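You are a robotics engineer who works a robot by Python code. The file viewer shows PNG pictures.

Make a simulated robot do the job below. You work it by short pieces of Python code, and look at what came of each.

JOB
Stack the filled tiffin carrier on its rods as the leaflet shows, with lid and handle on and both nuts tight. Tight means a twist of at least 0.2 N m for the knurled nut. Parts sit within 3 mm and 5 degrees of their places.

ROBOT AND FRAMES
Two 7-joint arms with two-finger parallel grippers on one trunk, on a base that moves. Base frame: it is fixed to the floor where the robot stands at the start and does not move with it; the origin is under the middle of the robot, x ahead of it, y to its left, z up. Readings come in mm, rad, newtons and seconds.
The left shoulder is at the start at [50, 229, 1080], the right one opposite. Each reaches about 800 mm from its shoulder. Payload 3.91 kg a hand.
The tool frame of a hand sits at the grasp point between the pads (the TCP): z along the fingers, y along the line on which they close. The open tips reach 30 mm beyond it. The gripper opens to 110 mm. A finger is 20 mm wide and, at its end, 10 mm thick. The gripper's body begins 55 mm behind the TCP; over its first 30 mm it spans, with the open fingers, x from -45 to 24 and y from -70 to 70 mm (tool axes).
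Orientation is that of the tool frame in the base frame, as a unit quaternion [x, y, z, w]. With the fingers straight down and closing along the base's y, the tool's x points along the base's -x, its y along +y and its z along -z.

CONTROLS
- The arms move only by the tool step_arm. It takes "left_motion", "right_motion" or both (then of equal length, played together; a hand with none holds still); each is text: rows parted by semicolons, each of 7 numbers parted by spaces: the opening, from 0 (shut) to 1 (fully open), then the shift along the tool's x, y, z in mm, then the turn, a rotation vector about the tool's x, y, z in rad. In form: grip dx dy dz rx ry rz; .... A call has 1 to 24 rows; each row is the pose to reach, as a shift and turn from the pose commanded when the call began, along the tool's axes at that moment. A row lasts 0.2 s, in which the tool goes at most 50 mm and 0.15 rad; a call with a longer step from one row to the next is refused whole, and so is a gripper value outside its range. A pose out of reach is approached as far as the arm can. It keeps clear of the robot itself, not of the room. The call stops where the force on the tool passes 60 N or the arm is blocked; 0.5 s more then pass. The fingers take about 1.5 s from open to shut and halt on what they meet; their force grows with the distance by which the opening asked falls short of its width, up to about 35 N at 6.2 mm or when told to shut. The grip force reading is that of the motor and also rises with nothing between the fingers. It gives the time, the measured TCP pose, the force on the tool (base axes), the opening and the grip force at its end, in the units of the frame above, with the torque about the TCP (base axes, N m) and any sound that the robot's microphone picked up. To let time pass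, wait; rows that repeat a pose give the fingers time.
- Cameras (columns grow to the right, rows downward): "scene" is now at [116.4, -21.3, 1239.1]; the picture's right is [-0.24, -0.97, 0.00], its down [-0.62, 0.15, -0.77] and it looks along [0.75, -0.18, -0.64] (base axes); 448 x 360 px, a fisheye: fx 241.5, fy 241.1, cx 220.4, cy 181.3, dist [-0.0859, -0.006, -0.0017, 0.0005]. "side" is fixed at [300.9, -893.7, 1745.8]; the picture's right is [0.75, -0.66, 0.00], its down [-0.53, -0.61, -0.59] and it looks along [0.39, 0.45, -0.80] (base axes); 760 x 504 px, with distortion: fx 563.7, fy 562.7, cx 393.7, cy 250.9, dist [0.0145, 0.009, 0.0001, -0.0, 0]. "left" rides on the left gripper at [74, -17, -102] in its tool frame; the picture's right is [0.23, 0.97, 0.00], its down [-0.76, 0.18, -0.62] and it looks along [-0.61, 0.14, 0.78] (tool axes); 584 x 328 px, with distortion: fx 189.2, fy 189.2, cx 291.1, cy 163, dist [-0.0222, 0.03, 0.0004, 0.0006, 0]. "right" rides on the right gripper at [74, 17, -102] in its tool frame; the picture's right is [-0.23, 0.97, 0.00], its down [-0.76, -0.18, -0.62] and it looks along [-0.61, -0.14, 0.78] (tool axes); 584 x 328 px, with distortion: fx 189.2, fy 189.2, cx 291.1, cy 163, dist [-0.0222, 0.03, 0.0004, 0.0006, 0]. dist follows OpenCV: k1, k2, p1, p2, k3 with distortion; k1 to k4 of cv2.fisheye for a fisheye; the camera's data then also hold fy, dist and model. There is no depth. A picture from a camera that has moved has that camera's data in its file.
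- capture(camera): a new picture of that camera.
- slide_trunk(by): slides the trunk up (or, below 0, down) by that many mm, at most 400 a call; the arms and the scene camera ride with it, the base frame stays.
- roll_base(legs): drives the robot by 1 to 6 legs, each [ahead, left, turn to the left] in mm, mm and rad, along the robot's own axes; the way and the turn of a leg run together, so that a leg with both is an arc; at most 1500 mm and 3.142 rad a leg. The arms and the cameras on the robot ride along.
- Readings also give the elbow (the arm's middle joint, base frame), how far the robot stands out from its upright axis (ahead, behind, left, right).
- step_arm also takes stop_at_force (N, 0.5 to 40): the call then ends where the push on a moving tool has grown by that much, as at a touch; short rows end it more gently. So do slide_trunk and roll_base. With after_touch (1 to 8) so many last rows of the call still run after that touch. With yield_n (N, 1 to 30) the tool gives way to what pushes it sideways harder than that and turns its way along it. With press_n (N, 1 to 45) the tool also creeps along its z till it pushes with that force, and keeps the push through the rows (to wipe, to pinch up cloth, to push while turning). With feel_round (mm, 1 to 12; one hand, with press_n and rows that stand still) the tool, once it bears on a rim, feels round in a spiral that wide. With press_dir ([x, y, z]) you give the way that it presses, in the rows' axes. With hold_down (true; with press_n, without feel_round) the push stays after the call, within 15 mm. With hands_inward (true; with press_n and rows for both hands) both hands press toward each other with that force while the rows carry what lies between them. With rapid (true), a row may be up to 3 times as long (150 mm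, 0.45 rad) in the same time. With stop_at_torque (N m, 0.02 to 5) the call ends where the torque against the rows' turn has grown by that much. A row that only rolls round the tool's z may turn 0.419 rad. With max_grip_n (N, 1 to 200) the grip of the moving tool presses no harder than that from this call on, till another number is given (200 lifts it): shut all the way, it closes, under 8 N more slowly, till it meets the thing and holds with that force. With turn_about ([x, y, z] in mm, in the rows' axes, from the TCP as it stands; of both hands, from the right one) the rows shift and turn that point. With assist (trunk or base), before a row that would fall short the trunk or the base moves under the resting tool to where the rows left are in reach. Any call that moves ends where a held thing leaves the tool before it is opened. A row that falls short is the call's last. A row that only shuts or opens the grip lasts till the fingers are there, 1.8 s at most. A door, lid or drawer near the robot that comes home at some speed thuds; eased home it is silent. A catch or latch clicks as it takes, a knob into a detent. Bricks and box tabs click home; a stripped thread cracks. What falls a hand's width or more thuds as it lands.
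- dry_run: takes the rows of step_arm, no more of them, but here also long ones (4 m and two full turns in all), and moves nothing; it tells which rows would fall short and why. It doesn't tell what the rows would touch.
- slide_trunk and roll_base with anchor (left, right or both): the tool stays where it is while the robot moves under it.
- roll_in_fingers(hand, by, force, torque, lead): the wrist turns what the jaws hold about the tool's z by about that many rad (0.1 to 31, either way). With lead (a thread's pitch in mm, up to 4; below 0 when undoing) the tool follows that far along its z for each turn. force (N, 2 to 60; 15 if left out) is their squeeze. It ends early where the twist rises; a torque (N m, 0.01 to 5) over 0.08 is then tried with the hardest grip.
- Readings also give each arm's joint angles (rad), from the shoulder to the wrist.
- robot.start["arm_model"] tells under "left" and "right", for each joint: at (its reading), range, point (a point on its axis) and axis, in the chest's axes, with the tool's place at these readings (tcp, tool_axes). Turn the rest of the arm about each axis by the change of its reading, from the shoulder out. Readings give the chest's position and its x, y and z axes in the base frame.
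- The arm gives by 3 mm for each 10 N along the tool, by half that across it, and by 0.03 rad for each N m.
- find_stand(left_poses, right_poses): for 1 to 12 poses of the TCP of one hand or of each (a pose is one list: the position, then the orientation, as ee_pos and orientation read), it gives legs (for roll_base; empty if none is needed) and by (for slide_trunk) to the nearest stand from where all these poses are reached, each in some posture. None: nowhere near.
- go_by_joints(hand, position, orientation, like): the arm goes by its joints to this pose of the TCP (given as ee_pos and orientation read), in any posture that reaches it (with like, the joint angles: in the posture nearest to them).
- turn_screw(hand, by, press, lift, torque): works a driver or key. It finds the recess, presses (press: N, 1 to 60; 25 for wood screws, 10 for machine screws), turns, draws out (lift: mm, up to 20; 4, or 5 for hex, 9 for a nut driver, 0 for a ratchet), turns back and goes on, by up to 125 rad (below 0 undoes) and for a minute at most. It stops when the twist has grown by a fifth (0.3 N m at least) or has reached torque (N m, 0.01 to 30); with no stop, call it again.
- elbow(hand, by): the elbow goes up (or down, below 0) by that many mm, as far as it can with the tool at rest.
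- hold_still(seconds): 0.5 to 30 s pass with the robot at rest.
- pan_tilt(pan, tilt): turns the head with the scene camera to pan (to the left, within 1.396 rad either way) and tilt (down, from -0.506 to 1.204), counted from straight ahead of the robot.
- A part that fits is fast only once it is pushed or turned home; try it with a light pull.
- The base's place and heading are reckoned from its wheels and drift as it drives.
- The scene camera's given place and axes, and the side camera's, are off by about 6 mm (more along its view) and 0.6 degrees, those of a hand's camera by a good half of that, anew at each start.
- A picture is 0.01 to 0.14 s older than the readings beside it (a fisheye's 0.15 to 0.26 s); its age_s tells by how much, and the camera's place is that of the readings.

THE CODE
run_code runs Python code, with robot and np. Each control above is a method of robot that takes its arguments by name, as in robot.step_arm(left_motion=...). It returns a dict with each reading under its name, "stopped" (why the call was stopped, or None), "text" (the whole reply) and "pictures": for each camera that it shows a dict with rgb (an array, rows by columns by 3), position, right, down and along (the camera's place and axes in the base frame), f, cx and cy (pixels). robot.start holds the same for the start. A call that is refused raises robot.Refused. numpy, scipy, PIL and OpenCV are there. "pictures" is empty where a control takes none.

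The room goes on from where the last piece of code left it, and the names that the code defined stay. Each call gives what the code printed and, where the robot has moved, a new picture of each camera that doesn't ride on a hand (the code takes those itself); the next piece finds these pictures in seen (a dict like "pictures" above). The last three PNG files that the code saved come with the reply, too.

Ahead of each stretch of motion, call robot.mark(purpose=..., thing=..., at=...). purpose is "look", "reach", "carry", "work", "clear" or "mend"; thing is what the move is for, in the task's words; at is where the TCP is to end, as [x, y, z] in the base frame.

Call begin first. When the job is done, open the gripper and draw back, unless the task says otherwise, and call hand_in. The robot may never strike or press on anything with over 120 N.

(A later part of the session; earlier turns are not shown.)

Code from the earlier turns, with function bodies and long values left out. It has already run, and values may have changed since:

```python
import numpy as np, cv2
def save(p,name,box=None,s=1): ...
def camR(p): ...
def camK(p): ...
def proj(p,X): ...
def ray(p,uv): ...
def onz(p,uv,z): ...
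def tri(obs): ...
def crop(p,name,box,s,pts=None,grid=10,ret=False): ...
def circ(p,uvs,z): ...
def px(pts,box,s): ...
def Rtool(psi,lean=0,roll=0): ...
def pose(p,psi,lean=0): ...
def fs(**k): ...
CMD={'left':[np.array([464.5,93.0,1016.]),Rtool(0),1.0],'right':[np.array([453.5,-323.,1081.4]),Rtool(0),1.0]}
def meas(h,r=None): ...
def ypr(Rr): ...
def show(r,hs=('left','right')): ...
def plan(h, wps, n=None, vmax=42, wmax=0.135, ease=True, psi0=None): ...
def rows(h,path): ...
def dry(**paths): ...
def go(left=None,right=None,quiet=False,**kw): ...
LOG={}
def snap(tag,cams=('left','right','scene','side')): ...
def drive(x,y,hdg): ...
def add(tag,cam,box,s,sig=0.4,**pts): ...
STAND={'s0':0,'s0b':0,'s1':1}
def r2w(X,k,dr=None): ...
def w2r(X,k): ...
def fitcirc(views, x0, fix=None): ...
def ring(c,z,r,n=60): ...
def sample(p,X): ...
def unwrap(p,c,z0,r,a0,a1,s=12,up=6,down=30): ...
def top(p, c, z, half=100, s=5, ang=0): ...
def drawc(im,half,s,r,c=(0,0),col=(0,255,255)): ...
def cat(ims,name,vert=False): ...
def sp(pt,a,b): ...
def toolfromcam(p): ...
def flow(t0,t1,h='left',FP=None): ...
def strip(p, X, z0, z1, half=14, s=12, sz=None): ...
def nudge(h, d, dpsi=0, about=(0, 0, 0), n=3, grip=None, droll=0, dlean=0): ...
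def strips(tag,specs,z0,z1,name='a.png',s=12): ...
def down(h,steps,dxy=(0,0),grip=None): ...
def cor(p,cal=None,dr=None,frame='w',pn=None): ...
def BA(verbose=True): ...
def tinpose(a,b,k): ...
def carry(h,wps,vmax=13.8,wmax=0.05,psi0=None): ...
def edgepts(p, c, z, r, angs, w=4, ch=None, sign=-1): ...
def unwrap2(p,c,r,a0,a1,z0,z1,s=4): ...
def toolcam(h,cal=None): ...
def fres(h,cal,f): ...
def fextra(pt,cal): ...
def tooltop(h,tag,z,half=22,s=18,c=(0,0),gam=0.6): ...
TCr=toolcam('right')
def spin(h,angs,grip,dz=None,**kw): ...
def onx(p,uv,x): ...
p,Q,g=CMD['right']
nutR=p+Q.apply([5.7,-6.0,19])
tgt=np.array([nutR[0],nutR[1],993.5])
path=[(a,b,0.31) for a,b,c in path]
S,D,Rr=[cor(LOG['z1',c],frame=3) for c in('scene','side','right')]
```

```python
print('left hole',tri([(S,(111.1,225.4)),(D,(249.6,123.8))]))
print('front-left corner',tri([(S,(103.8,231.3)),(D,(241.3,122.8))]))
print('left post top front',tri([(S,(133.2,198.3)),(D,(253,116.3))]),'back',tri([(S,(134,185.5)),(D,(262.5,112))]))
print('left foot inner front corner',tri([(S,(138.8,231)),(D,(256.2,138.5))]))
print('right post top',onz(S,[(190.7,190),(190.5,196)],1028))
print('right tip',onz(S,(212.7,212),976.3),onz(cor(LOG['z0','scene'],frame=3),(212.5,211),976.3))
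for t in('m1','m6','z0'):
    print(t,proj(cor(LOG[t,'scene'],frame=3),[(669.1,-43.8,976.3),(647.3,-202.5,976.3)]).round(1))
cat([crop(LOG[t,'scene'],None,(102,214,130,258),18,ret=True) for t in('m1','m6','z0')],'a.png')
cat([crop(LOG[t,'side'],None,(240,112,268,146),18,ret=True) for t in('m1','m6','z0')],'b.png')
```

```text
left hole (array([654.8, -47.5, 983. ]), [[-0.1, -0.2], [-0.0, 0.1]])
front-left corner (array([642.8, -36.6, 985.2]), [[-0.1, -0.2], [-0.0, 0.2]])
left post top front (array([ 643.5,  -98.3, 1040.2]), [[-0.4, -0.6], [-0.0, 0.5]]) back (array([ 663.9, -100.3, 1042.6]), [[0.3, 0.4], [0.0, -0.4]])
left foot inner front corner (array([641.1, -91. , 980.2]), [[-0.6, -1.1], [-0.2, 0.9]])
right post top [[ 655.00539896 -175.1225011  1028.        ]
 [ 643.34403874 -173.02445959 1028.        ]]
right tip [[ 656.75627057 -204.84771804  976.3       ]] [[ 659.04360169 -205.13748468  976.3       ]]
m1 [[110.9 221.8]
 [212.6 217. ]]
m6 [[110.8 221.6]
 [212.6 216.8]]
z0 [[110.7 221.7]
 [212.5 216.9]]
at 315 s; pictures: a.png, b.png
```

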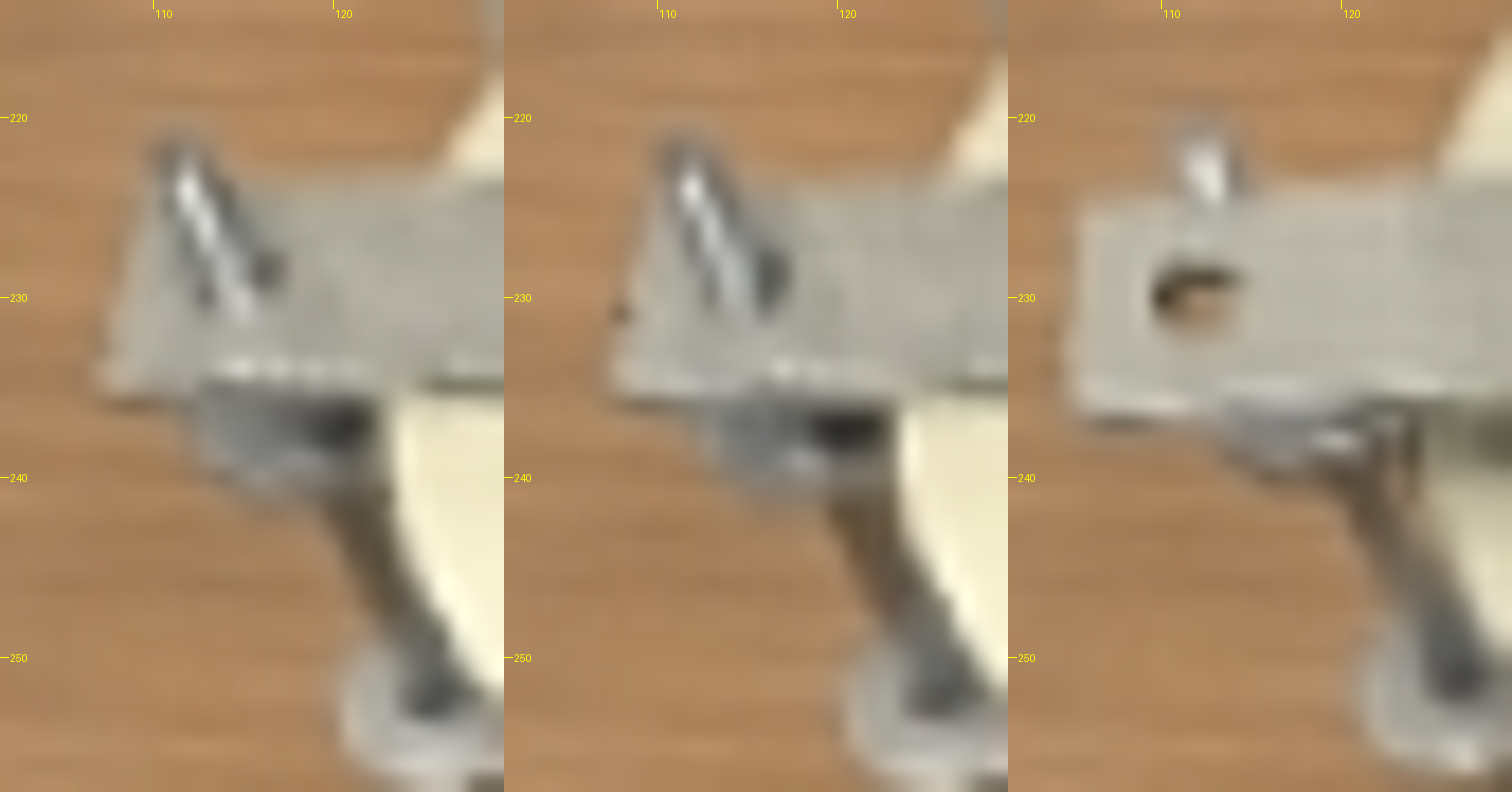

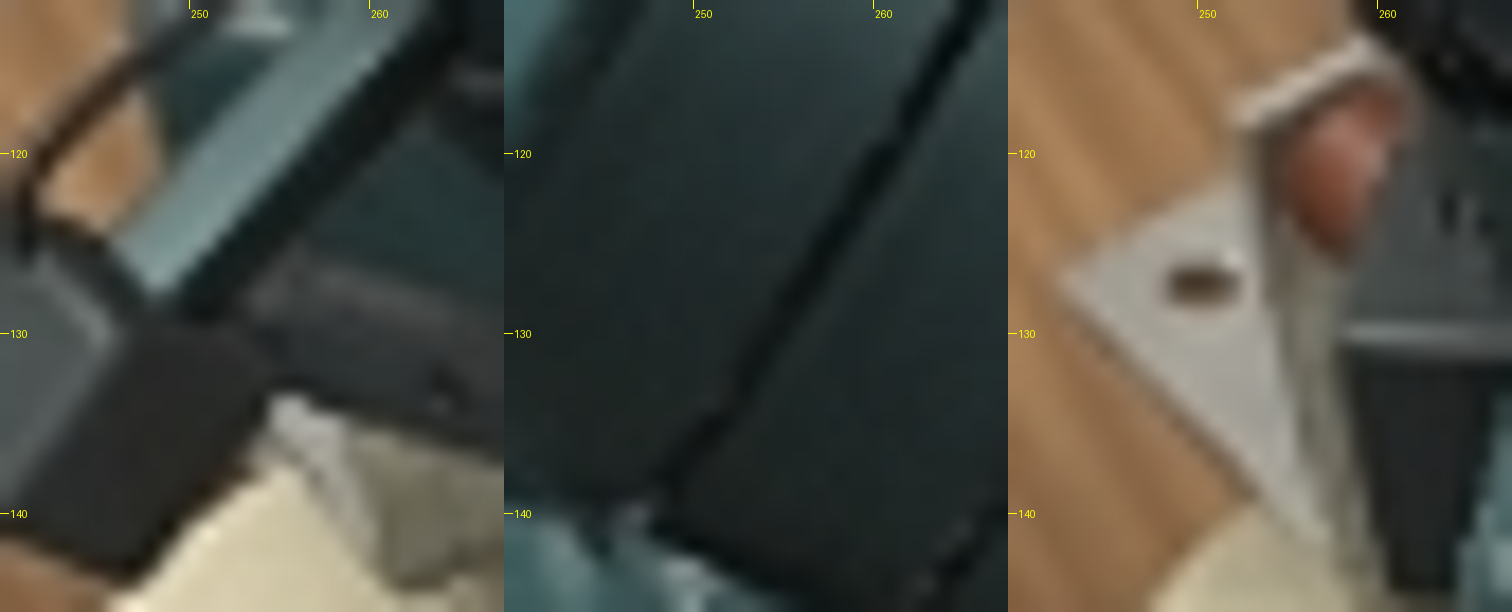

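```python
robot.mark(purpose='mend',thing='right knurled nut',at=[656.5,-204,993])
r=spin('right',np.radians([8,24,42,55,60]),0.29)
snap('z2',('right','scene'));STAND['z2']=3
cat([tooltop('right','z2',17),tooltop('right','z2',22.3)],'a.png')
crop(LOG['z2','scene'],'b.png',(95,175,245,260),7)
```

```text
t 316.9 stopped None base [301.3, -128.5, -0.008] chest [301.9, -129.9, 1080.8]
right [ 656.6 -202.3  994.7] psi/lean/roll [71.04  0.23  0.12] cmd-meas [0. 0. 0.] [0. 0. 0.] F [-0.2, 0.4, -0.9] T [0.01, -0.01, 0.02] w 31.6 0.1 elb [527.7, -434.5, 1324.2] q [2.552, 0.291, -2.283, 2.018, -0.738, 1.038, 3.025]
  > right joints allow a turn about the tool's z of: [0.349, -6.283]
at 317 s; pictures: scene, side, a.png, b.png
```

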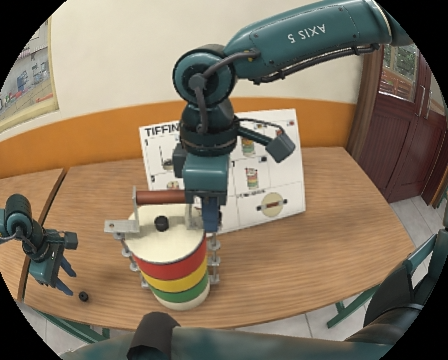

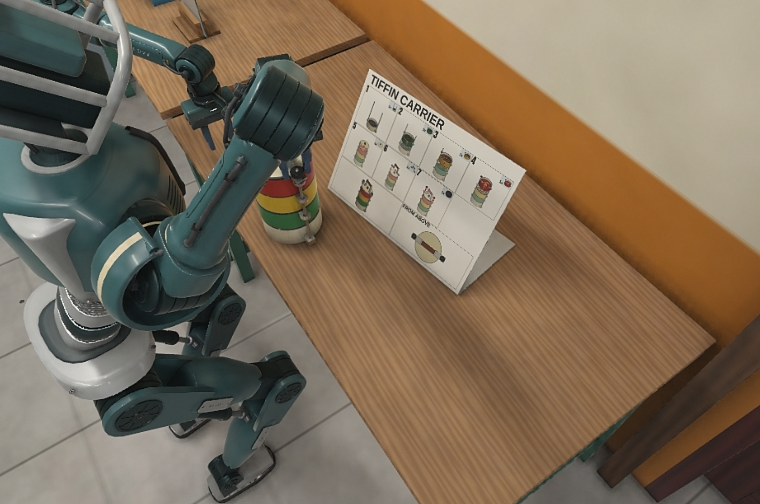

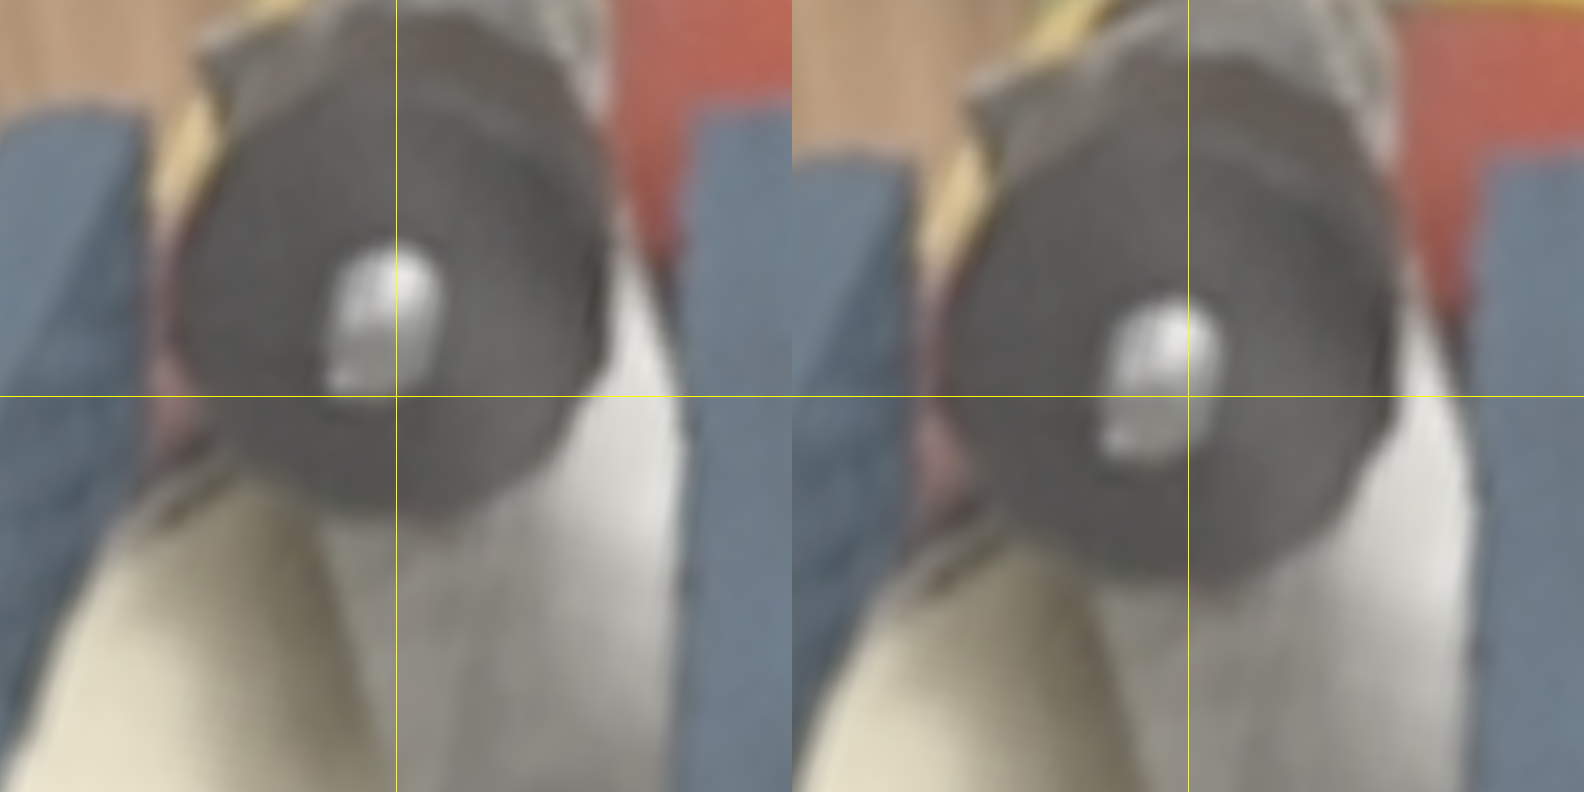

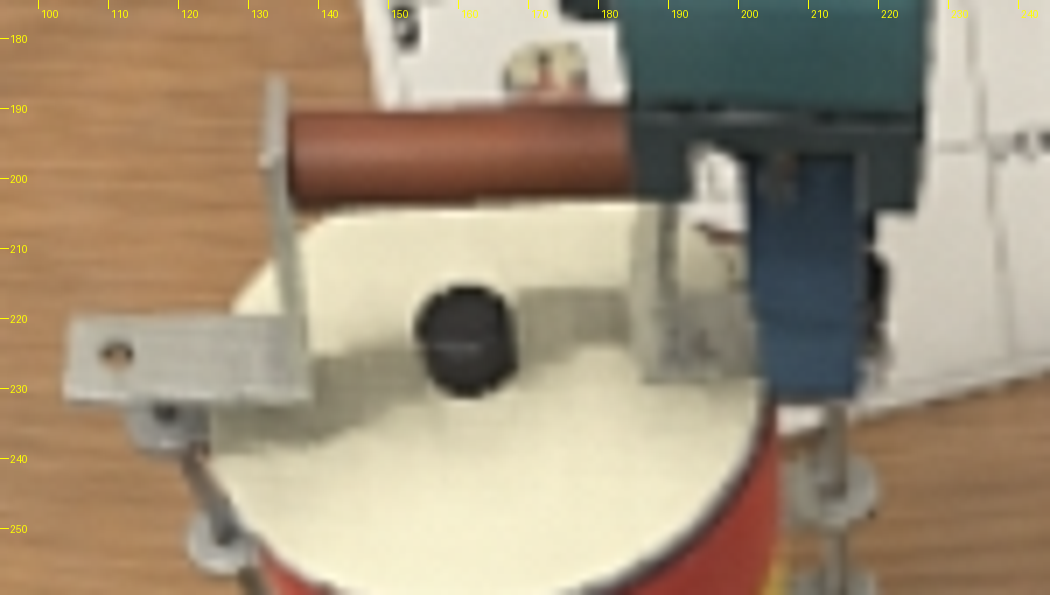

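```python
robot.mark(purpose='mend',thing='right knurled nut',at=[657,-203.5,993.5])
r=robot.step_arm(right_motion='0.26 0.7 -0.7 0.7 0 0 0; 0 0.7 -0.7 0.7 0 0 0',max_grip_n=25);m,Q=meas('right',r);CMD['right']=[m,Q,0.0];show(r,['right'])
def sweep(total,step=0.38):
    n=int(np.ceil(abs(total)/step+1.8));w=np.ones(n)
    if n>=5: w[0]=w[-1]=.3;w[1]=w[-2]=.75
    return np.cumsum(w)/w.sum()*total
a=sweep(-np.radians(120),0.25);print(np.diff(np.r_[0,a]).round(2))
r=spin('right',a,0.0,stop_at_force=12)
snap('z3',('right','scene','side'));STAND['z3']=3
cat([tooltop('right','z3',17),tooltop('right','z3',22.3)],'a.png')
crop(LOG['z3','scene'],'b.png',(95,175,245,260),7)
```

```text
t 318.2 stopped None base [301.3, -128.5, -0.008] chest [301.7, -129.7, 1080.9]
right [ 657. -202.  994.] psi/lean/roll [71.45  0.2   0.28] cmd-meas [0. 0. 0.] [0. 0. 0.] F [0.1, -0.5, 0.2] T [0.03, -0.01, 0.03] w 26.0 20.1 elb [528.5, -436.3, 1322.9] q [2.55, 0.291, -2.283, 2.019, -0.744, 1.037, 3.019]
  > right joints allow a turn about the tool's z of: [0.349, -6.283]
[-0.07 -0.17 -0.23 -0.23 -0.23 -0.23 -0.23 -0.23 -0.23 -0.17 -0.07]
t 320.9 stopped None base [301.3, -128.6, -0.008] chest [301.5, -130.2, 1081.1]
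right [ 656.2 -206.4  992.9] psi/lean/roll [-168.64   -0.02   -0.23] cmd-meas [0. 0. 0.] [0. 0. 0.] F [-1.3, -4.7, 2.9] T [-0.01, 0.02, 0.0] w 26.0 20.2 elb [575.9, -487.1, 1253.7] q [2.238, 0.475, -1.941, 2.023, -1.044, 1.314, 1.159]
  > right joints allow a turn about the tool's z of: [2.443, -4.363]
at 321 s; pictures: scene, side, a.png, b.png
```

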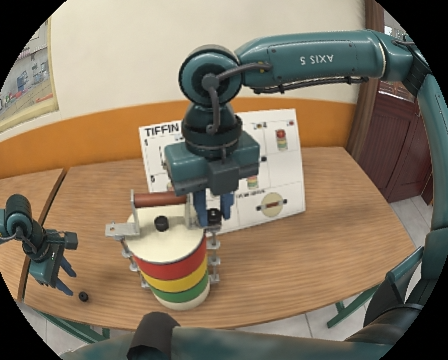

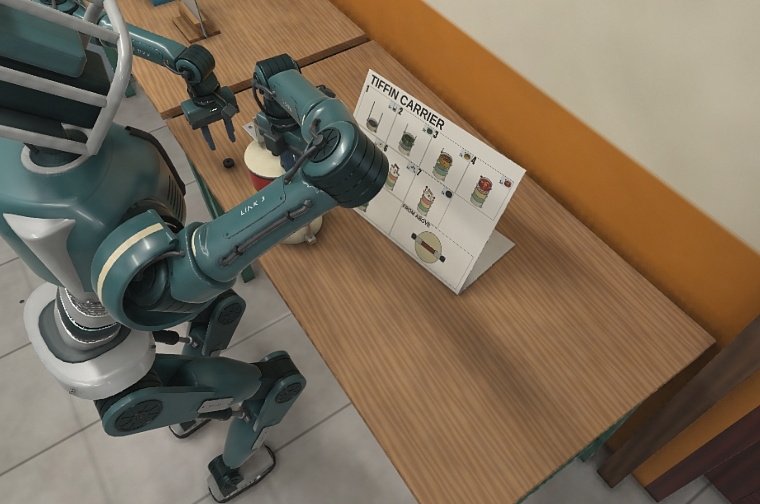

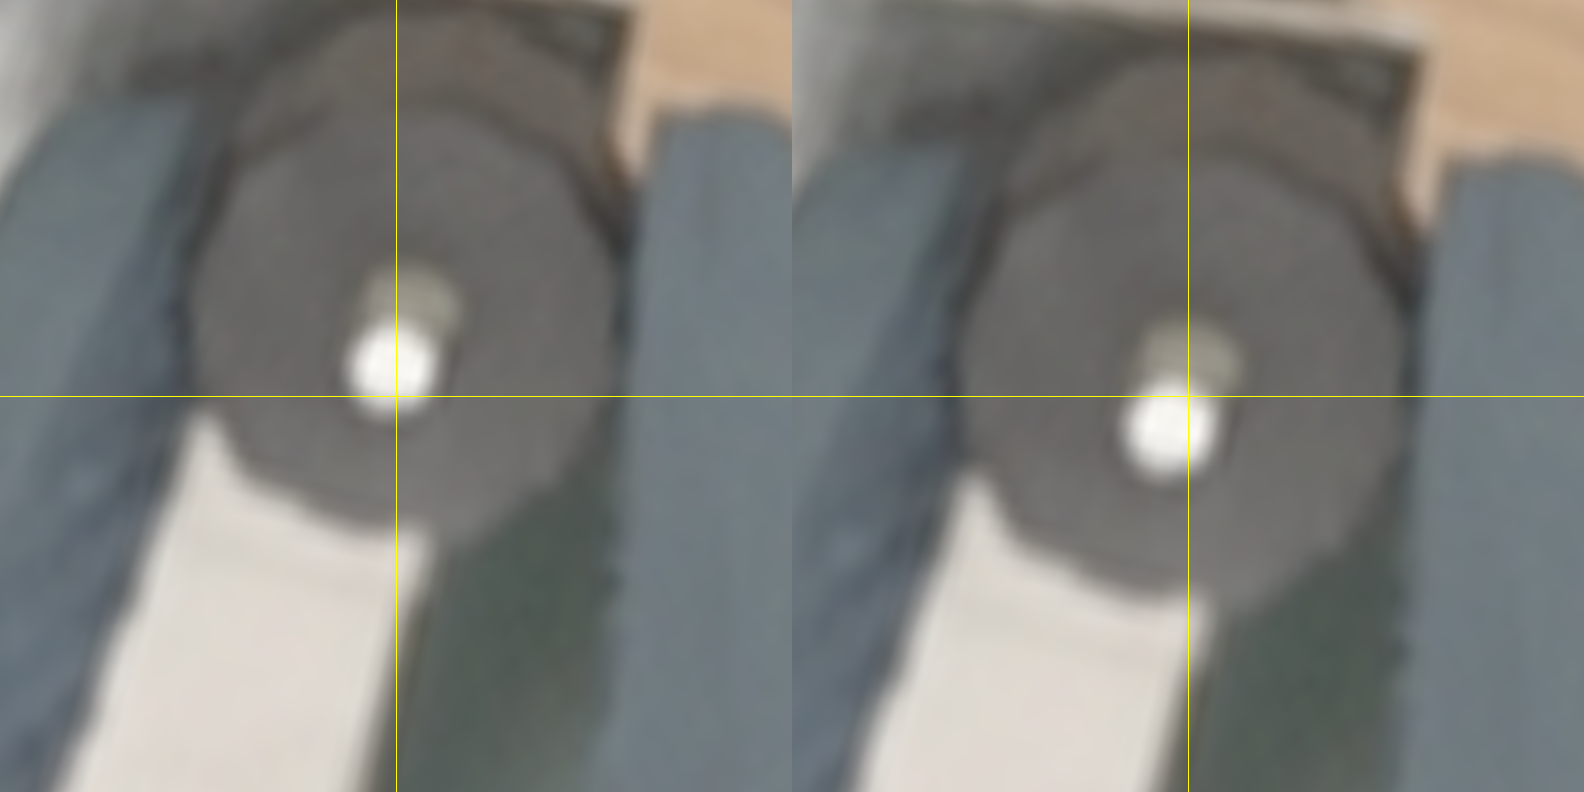

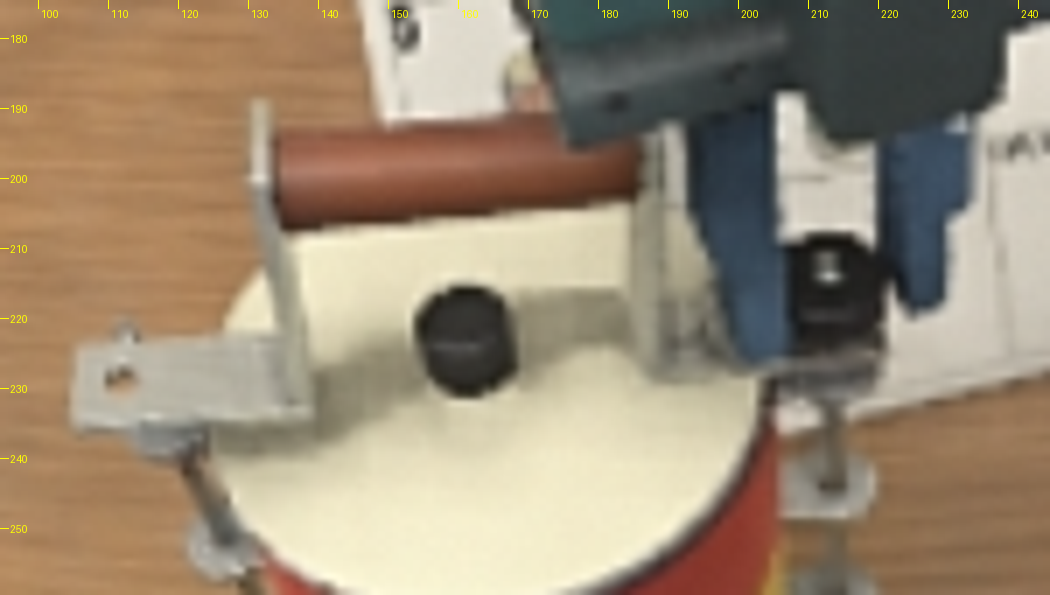

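```python
a=sweep(-np.radians(210),0.36)
txt='; '.join('0 0 0 0 0 0 %.4f'%x for x in a)
try:
    r=robot.step_arm(right_motion=txt,turn_about=[0.8,0,0],stop_at_force=12)
    m,Q=meas('right',r);CMD['right']=[m,Q,0.0];show(r,['right'])
except robot.Refused as e:
    print('refused',e)
    r=spin('right',a,0.0,stop_at_force=12)
snap('z4',('right','scene','side'));STAND['z4']=3
cat([tooltop('right','z4',17),tooltop('right','z4',22.3)],'a.png')
crop(LOG['z4','scene'],'b.png',(95,175,245,260),7)
```

```text
t 323.7 stopped None base [301.3, -128.5, -0.008] chest [301.7, -130.1, 1079.0]
right [ 659.1 -204.8  994.5] psi/lean/roll [41.22  0.16  0.43] cmd-meas [0. 0. 0.] [0. 0. 0.] F [0.3, -2.4, 2.3] T [0.01, 0.04, -0.03] w 26.0 20.8 elb [617.2, -499.6, 1154.8] q [1.845, 0.525, -1.513, 2.012, -1.276, 1.648, -2.363]
  > right joints allow a turn about the tool's z of: [6.109, -0.698]
at 324 s; pictures: scene, side, a.png, b.png
```

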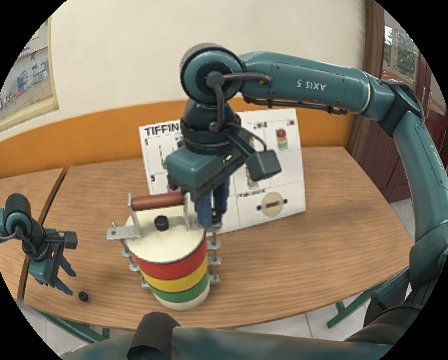

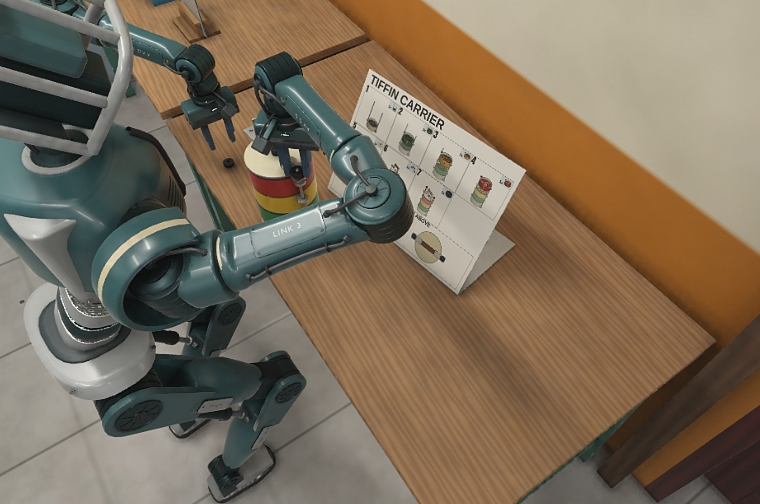

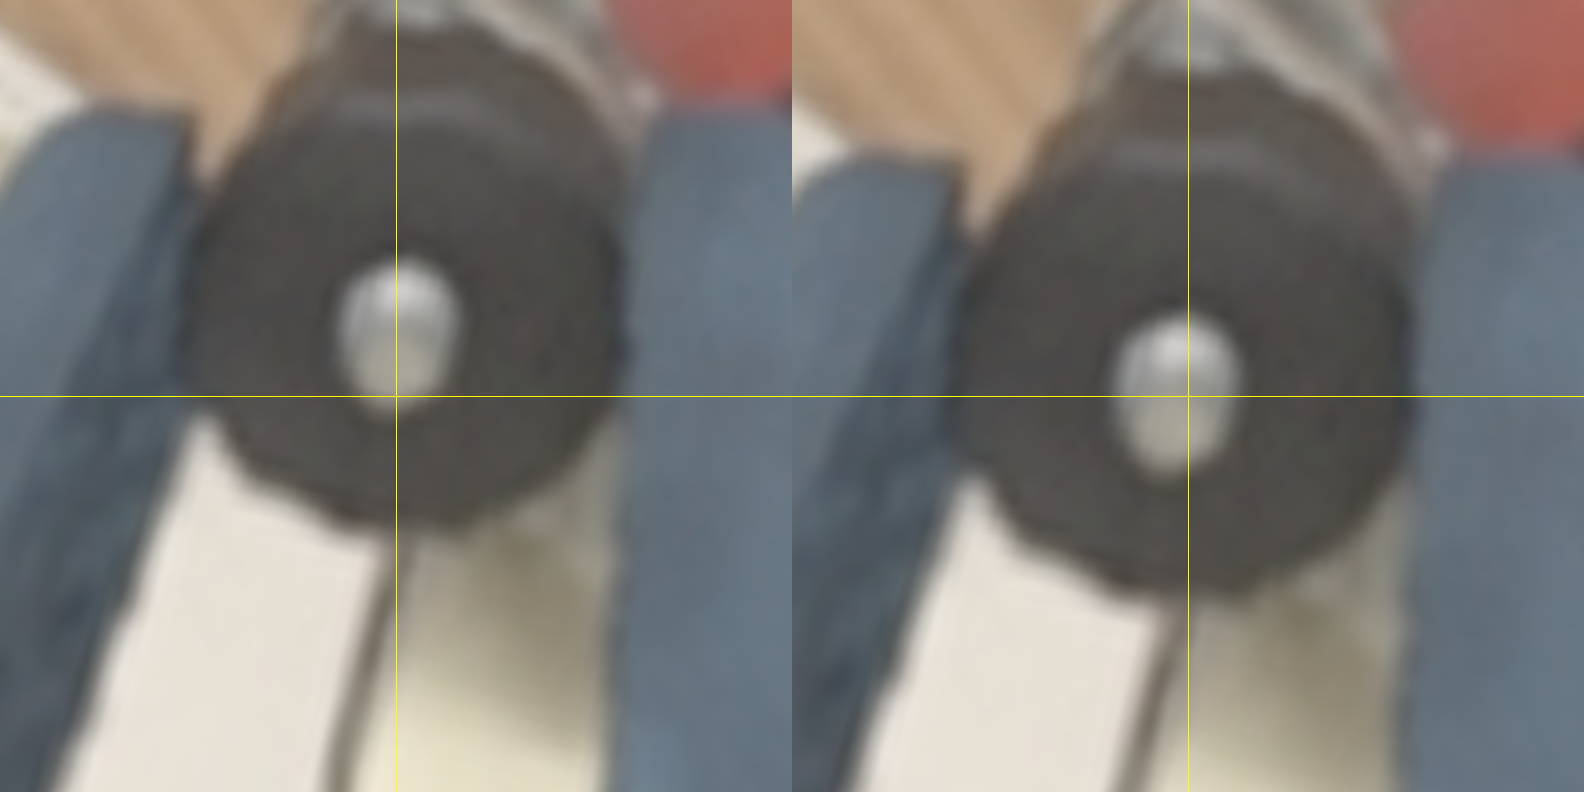

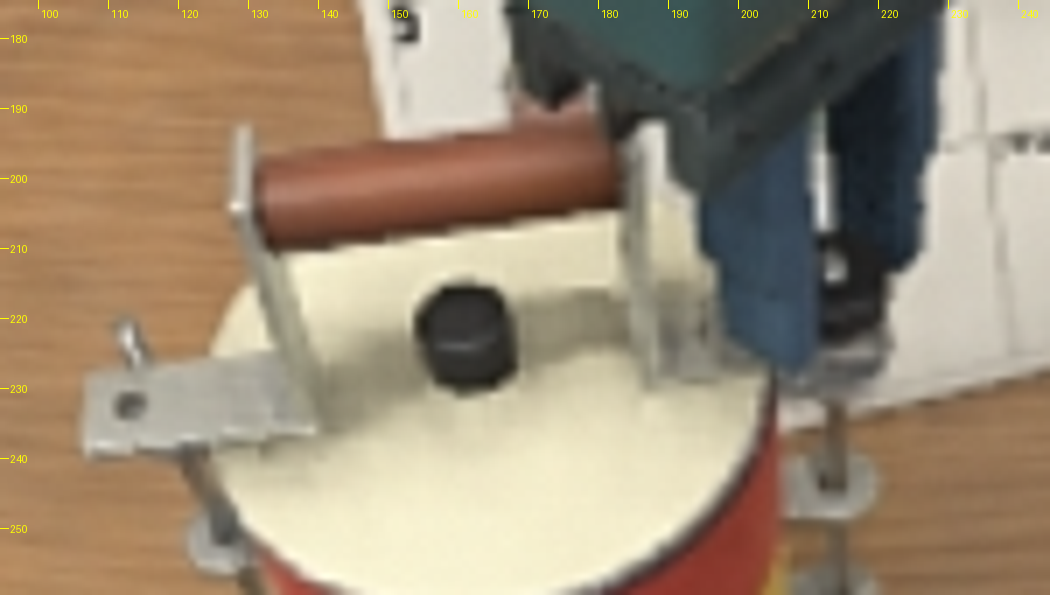

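```python
robot.mark(purpose='mend',thing='right knurled nut',at=[658,-204,994])
a=sweep(np.radians(330),0.39)
txt='0.3 0 0 0 0 0 0; '+'; '.join('0.3 0 0 0 0 0 %.4f'%x for x in a)
r=robot.step_arm(right_motion=txt,turn_about=[0.8,0,0],stop_at_force=10)
m,Q=meas('right',r);CMD['right']=[m,Q,0.3];show(r,['right'])
snap('z5',('right','scene','side'));STAND['z5']=3
cat([tooltop('right','z5',17),tooltop('right','z5',21.5)],'a.png')
crop(LOG['z5','scene'],'b.png',(95,175,245,260),7)
```

```text
t 327.9 stopped None base [301.3, -128.5, -0.008] chest [303.3, -129.5, 1080.7]
right [ 657.1 -202.8  994.2] psi/lean/roll [71.29 -0.03  0.16] cmd-meas [0. 0. 0.] [0. 0. 0.] F [0.0, 0.2, 0.3] T [-0.01, 0.0, -0.01] w 33.2 0.1 elb [526.9, -433.0, 1327.5] q [2.555, 0.286, -2.295, 2.019, -0.733, 1.026, 3.012]
  > right joints allow a turn about the tool's z of: [0.349, -6.283]
at 328 s; pictures: scene, side, a.png, b.png
```

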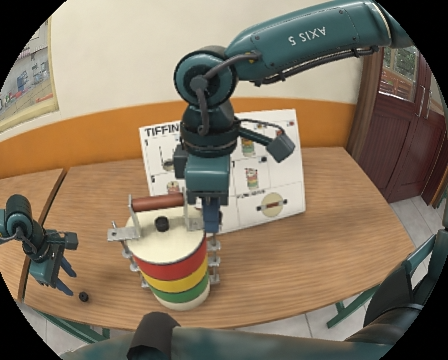

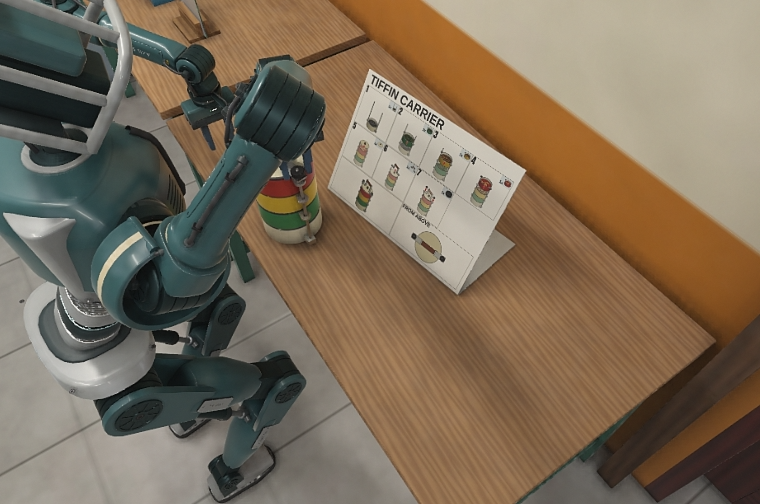

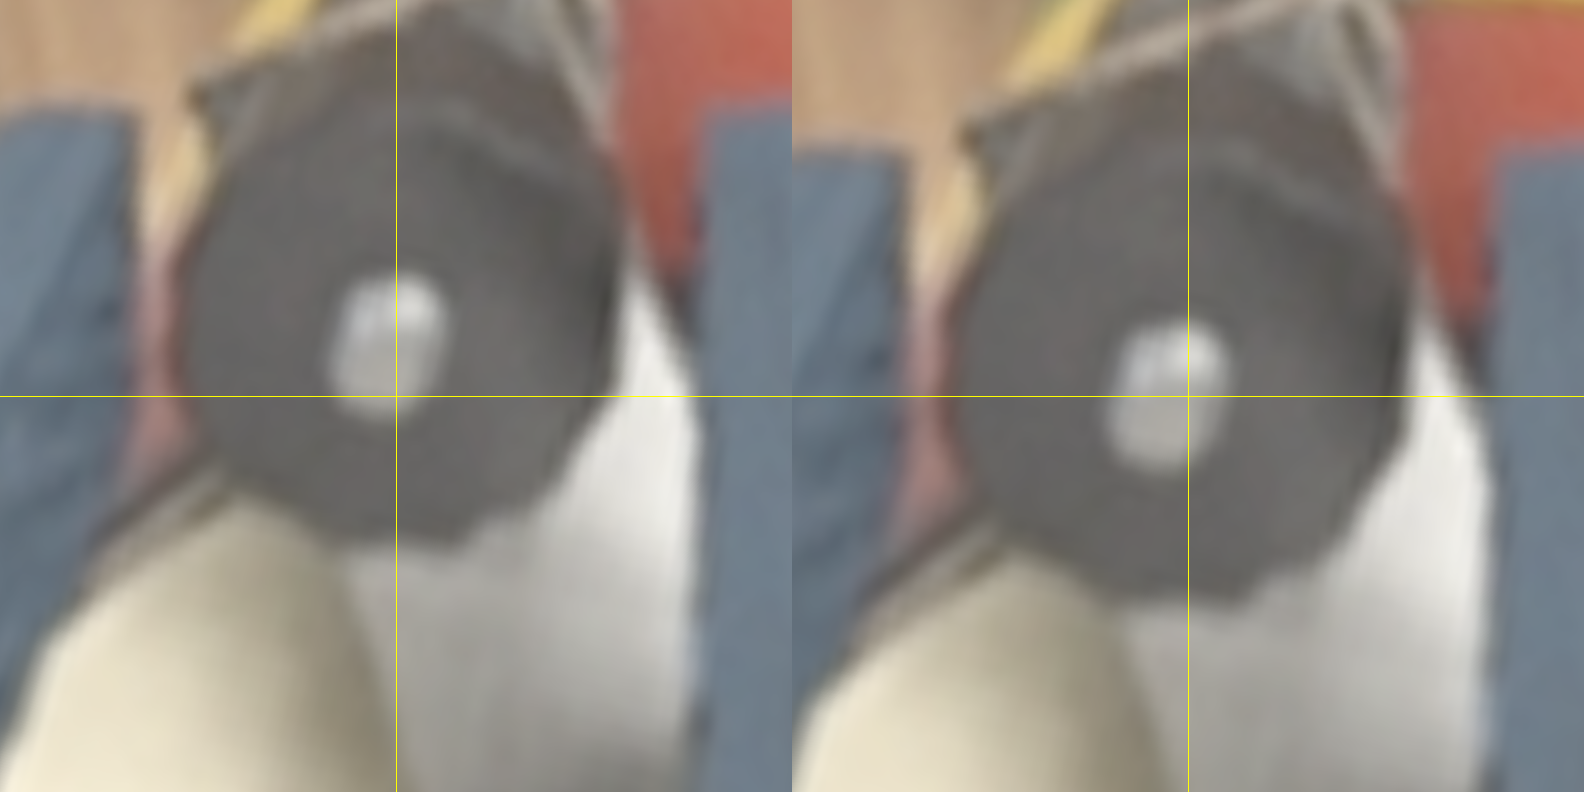

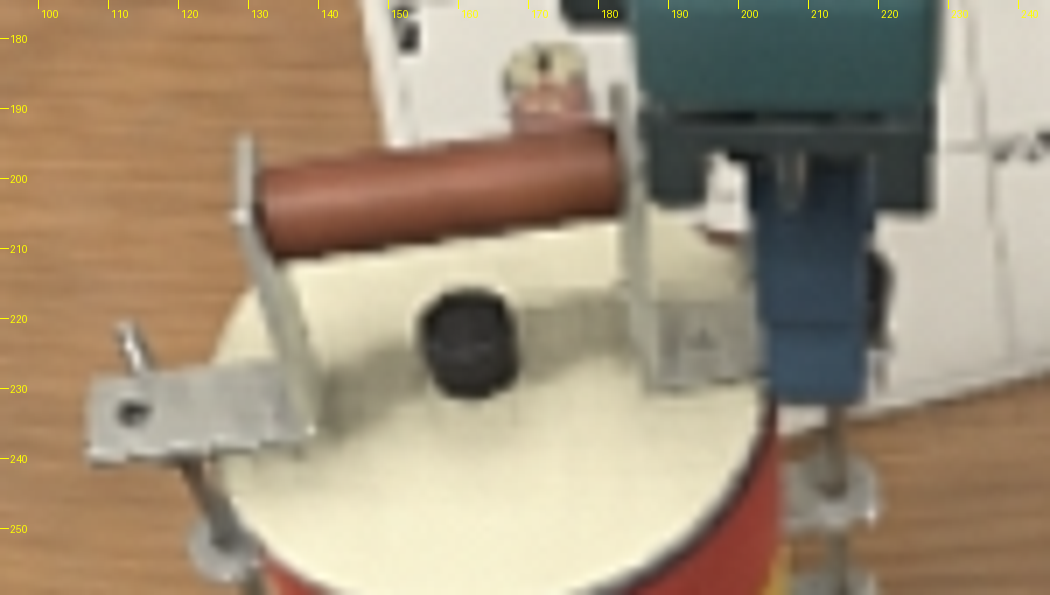

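```python
robot.mark(purpose='mend',thing='right knurled nut',at=[657.5,-204,995])
r=robot.step_arm(right_motion='0.27 0.8 -0.7 0 0 0 0; 0 0.8 -0.7 0 0 0 0',max_grip_n=20)
a=sweep(-np.radians(330),0.39)
txt='; '.join('0 0 0 %.2f 0 0 %.4f'%(x/6.28,x) for x in a)
try:
    r=robot.step_arm(right_motion=txt,turn_about=[0.4,0,0],stop_at_force=12)
except robot.Refused as e:
    print('refused',e)
    txt='; '.join('0 0 0 0 0 0 %.4f'%(x) for x in a)
    r=robot.step_arm(right_motion=txt,turn_about=[0.4,0,0],stop_at_force=12)
m,Q=meas('right',r);CMD['right']=[m,Q,0.0];show(r,['right'])
snap('z6',('right','scene','side'));STAND['z6']=3
cat([tooltop('right','z6',18),tooltop('right','z6',21.5)],'a.png')
crop(LOG['z6','scene'],'b.png',(95,175,245,260),8)
crop(LOG['z6','side'],'c.png',(235,105,325,195),10)
```

```text
t 332.4 stopped None base [301.3, -128.5, -0.008] chest [302.7, -128.3, 1080.1]
right [ 659.5 -203.8  994.9] psi/lean/roll [41.47 -0.47  0.06] cmd-meas [0. 0. 0.] [0. 0. 0.] F [2.8, 0.0, 0.3] T [0.07, 0.05, 0.02] w 25.7 20.8 elb [613.9, -501.8, 1154.7] q [1.84, 0.532, -1.51, 2.018, -1.281, 1.644, -2.368]
  > right joints allow a turn about the tool's z of: [6.109, -0.698]
at 332 s; pictures: scene, side, a.png, b.png, c.png
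```

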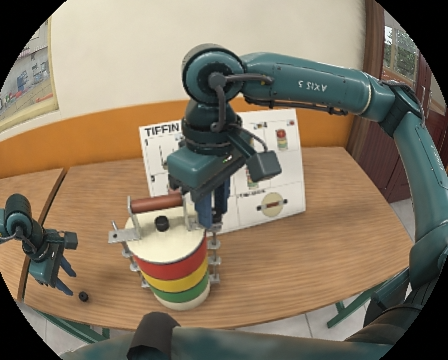

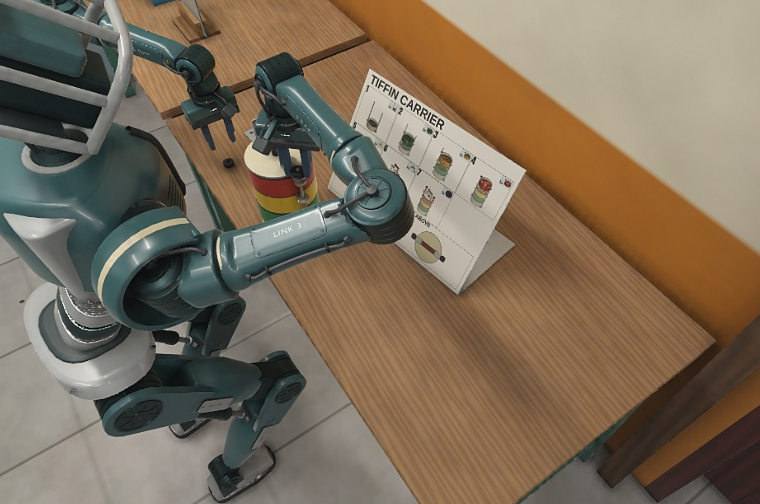

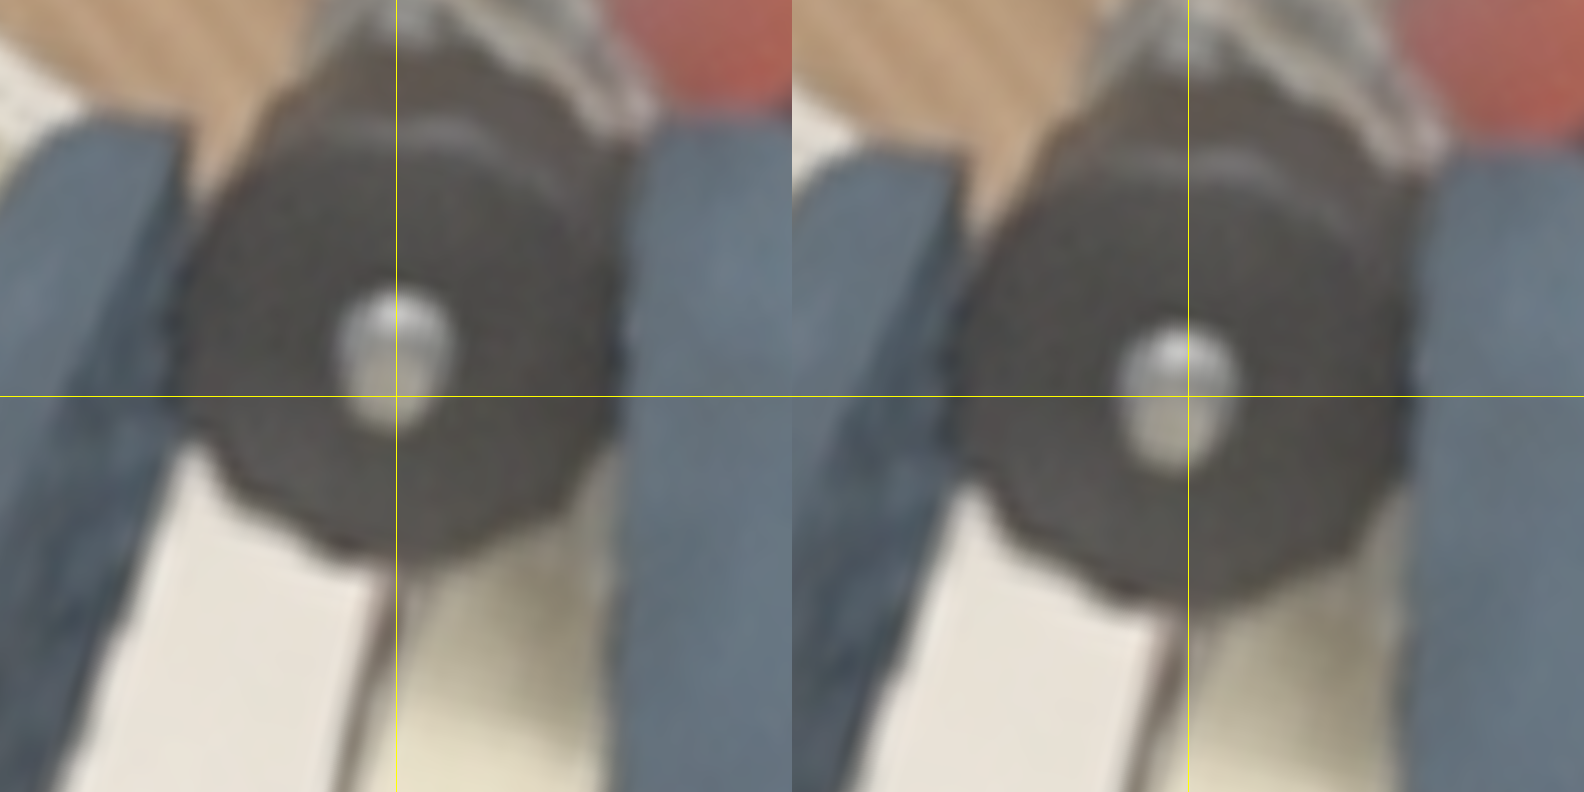

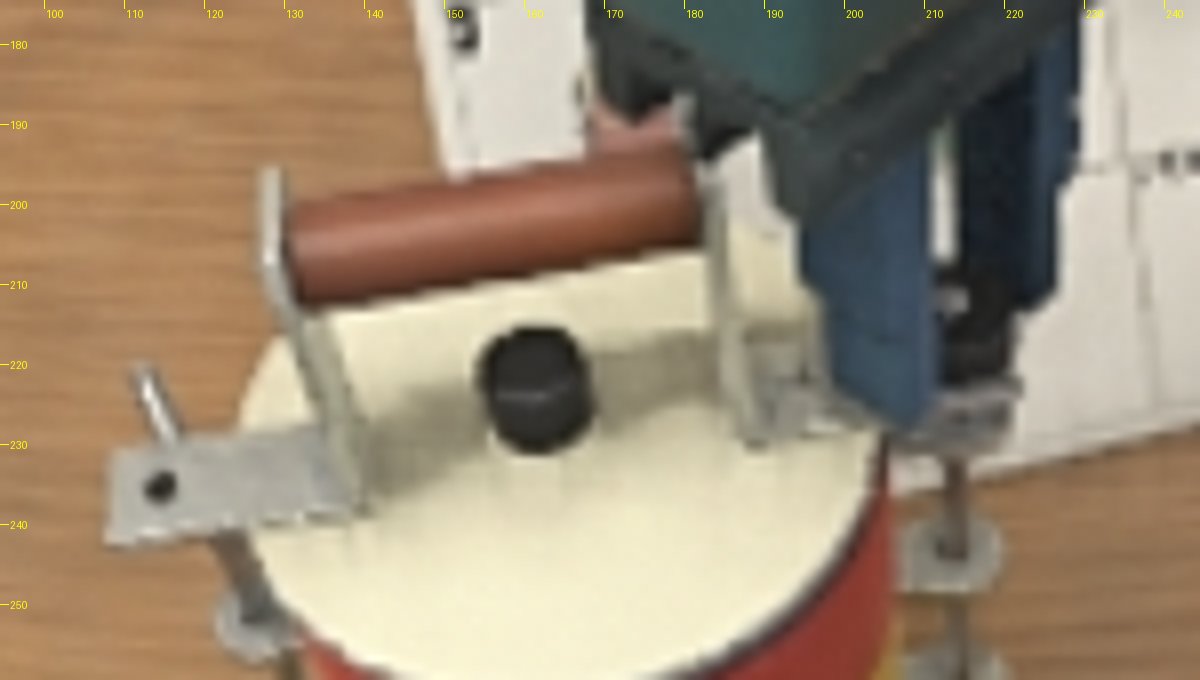

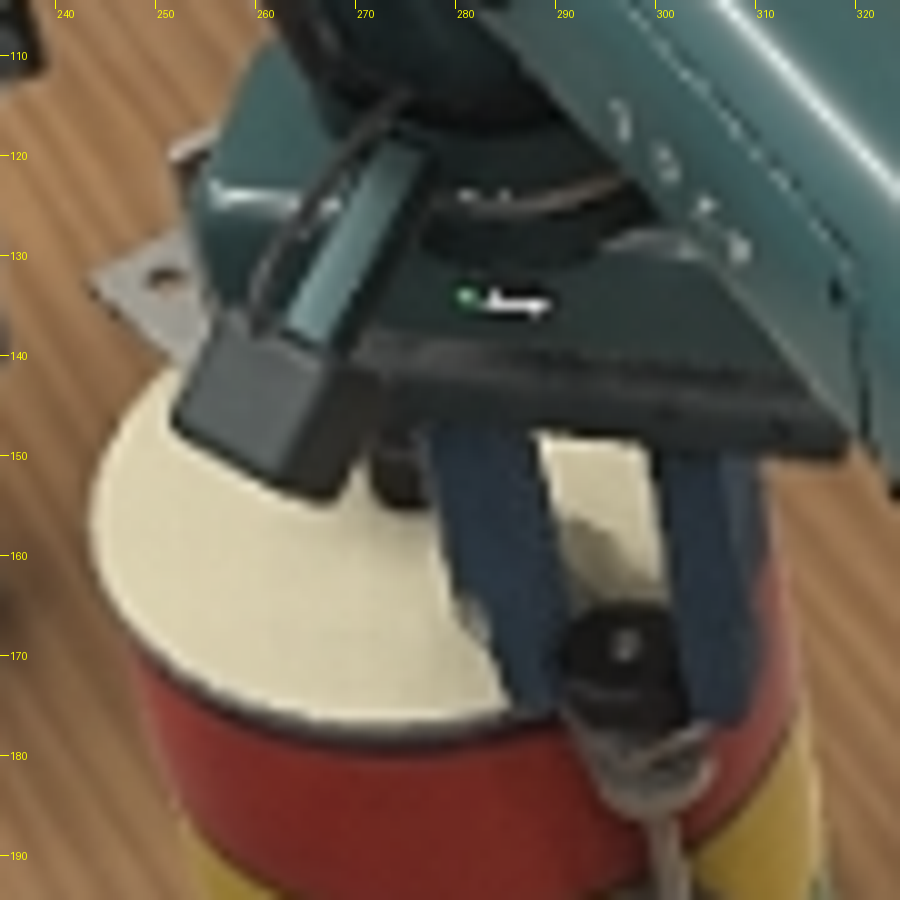

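```python
S,D,Rr=[cor(LOG['z6',c],frame=3) for c in('scene','side','right')]
print('left hole',tri([(S,(114.6,235.3)),(D,(251,132.3))]),onz(S,(114.6,235.3),958.5))
print('right tip',tri([(S,(213.3,211.3)),(D,(297,168.5))]))
print('left tip',onz(S,(112.3,220.8),976.3))
pl=onz(S,[(128.3,207.5),(128.5,195.5)],1024.5);pr=onz(S,[(183.3,198),(180,186.3)],1024.5);print(pl,pr)
c=(pl.mean(0)+pr.mean(0))/2;d=pl.mean(0)-pr.mean(0);print(c,np.degrees(np.arctan2(d[1],d[0])),np.linalg.norm(d))
hl=onz(S,(114.6,235.3),958.5)[0];rr=np.array([657.5,-204.8,958.5]);d=hl-rr;print(np.degrees(np.arctan2(d[1],d[0])),np.linalg.norm(d))
u=d/np.linalg.norm(d);psiH=np.degrees(np.arctan2(d[1],d[0]))-180
G=(hl+rr)/2+20*u+np.array([1.5,0,0]);G[2]=1032;print(G,psiH)
p0=CMD['right'][0]
wps=[(p0+[0,0,12],35,0,0,0.33),(p0+[0,3,55],0,0,0,0.33),((p0+G)/2*[1,1,0]+[0,0,1072],-55,0,0,0.36),(G+[0,0,26],psiH,0,0,0.38)]
pathR=plan('right',wps);print(len(pathR))
for a,b,g in pathR: print(a.round(0),ypr(b),round(g,2))
dry(right=pathR)
```

```text
left hole (array([653.7, -45.9, 960.3]), [[-0.1, -0.1], [-0.0, 0.1]]) [[655.00679199 -45.30675874 958.5       ]]
right tip (array([ 657.4, -205.8,  976.6]), [[0.0, 0.0], [0.0, -0.0]])
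left tip [[670.00392077 -46.48478146 976.3       ]]
[[ 643.09161132  -87.99983322 1024.5       ]
 [ 667.24196546  -87.37535416 1024.5       ]] [[ 645.15128543 -163.30650833 1024.5       ]
 [ 669.81213168 -161.92195268 1024.5       ]]
[ 656.32424847 -125.1509121  1024.5       ] 91.76963738213297 74.96238896919269
90.89557815163663 159.51272706007083
[ 657.44079298 -105.05582253 1032.        ] -89.10442184836337
19
[ 660. -204.  999.] [39.18 -0.25  0.03] 0.15
[ 660. -204. 1009.] [33.81  0.    0.  ] 0.33
[ 660. -204. 1020.] [26.13  0.    0.  ] 0.33
[ 660. -203. 1031.] [18.44  0.    0.  ] 0.33
[ 660. -202. 1041.] [10.76  0.    0.  ] 0.33
[ 660. -201. 1048.] [3.08 0.   0.  ] 0.33
[ 659. -200. 1053.] [-4.6  0.   0. ] 0.33
[ 659. -196. 1057.] [-12.28   0.     0.  ] 0.33
[ 659. -191. 1062.] [-19.97   0.     0.  ] 0.34
[ 659. -184. 1065.] [-27.65   0.     0.  ] 0.34
[ 659. -176. 1068.] [-35.33   0.     0.  ] 0.35
[ 659. -168. 1071.] [-43.01   0.     0.  ] 0.35
[ 659. -159. 1072.] [-50.69   0.     0.  ] 0.36
[ 658. -151. 1072.] [-58.38   0.     0.  ] 0.36
[ 658. -141. 1070.] [-66.06   0.     0.  ] 0.37
[ 658. -130. 1067.] [-73.74   0.     0.  ] 0.37
[ 658. -118. 1063.] [-81.42   0.     0.  ] 0.38
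[ 658. -109. 1060.] [-86.8   0.    0. ] 0.38
[ 657. -105. 1058.] [-89.1   0.    0. ] 0.38
every row is in reach
at 332 s; pictures: scene, side
```

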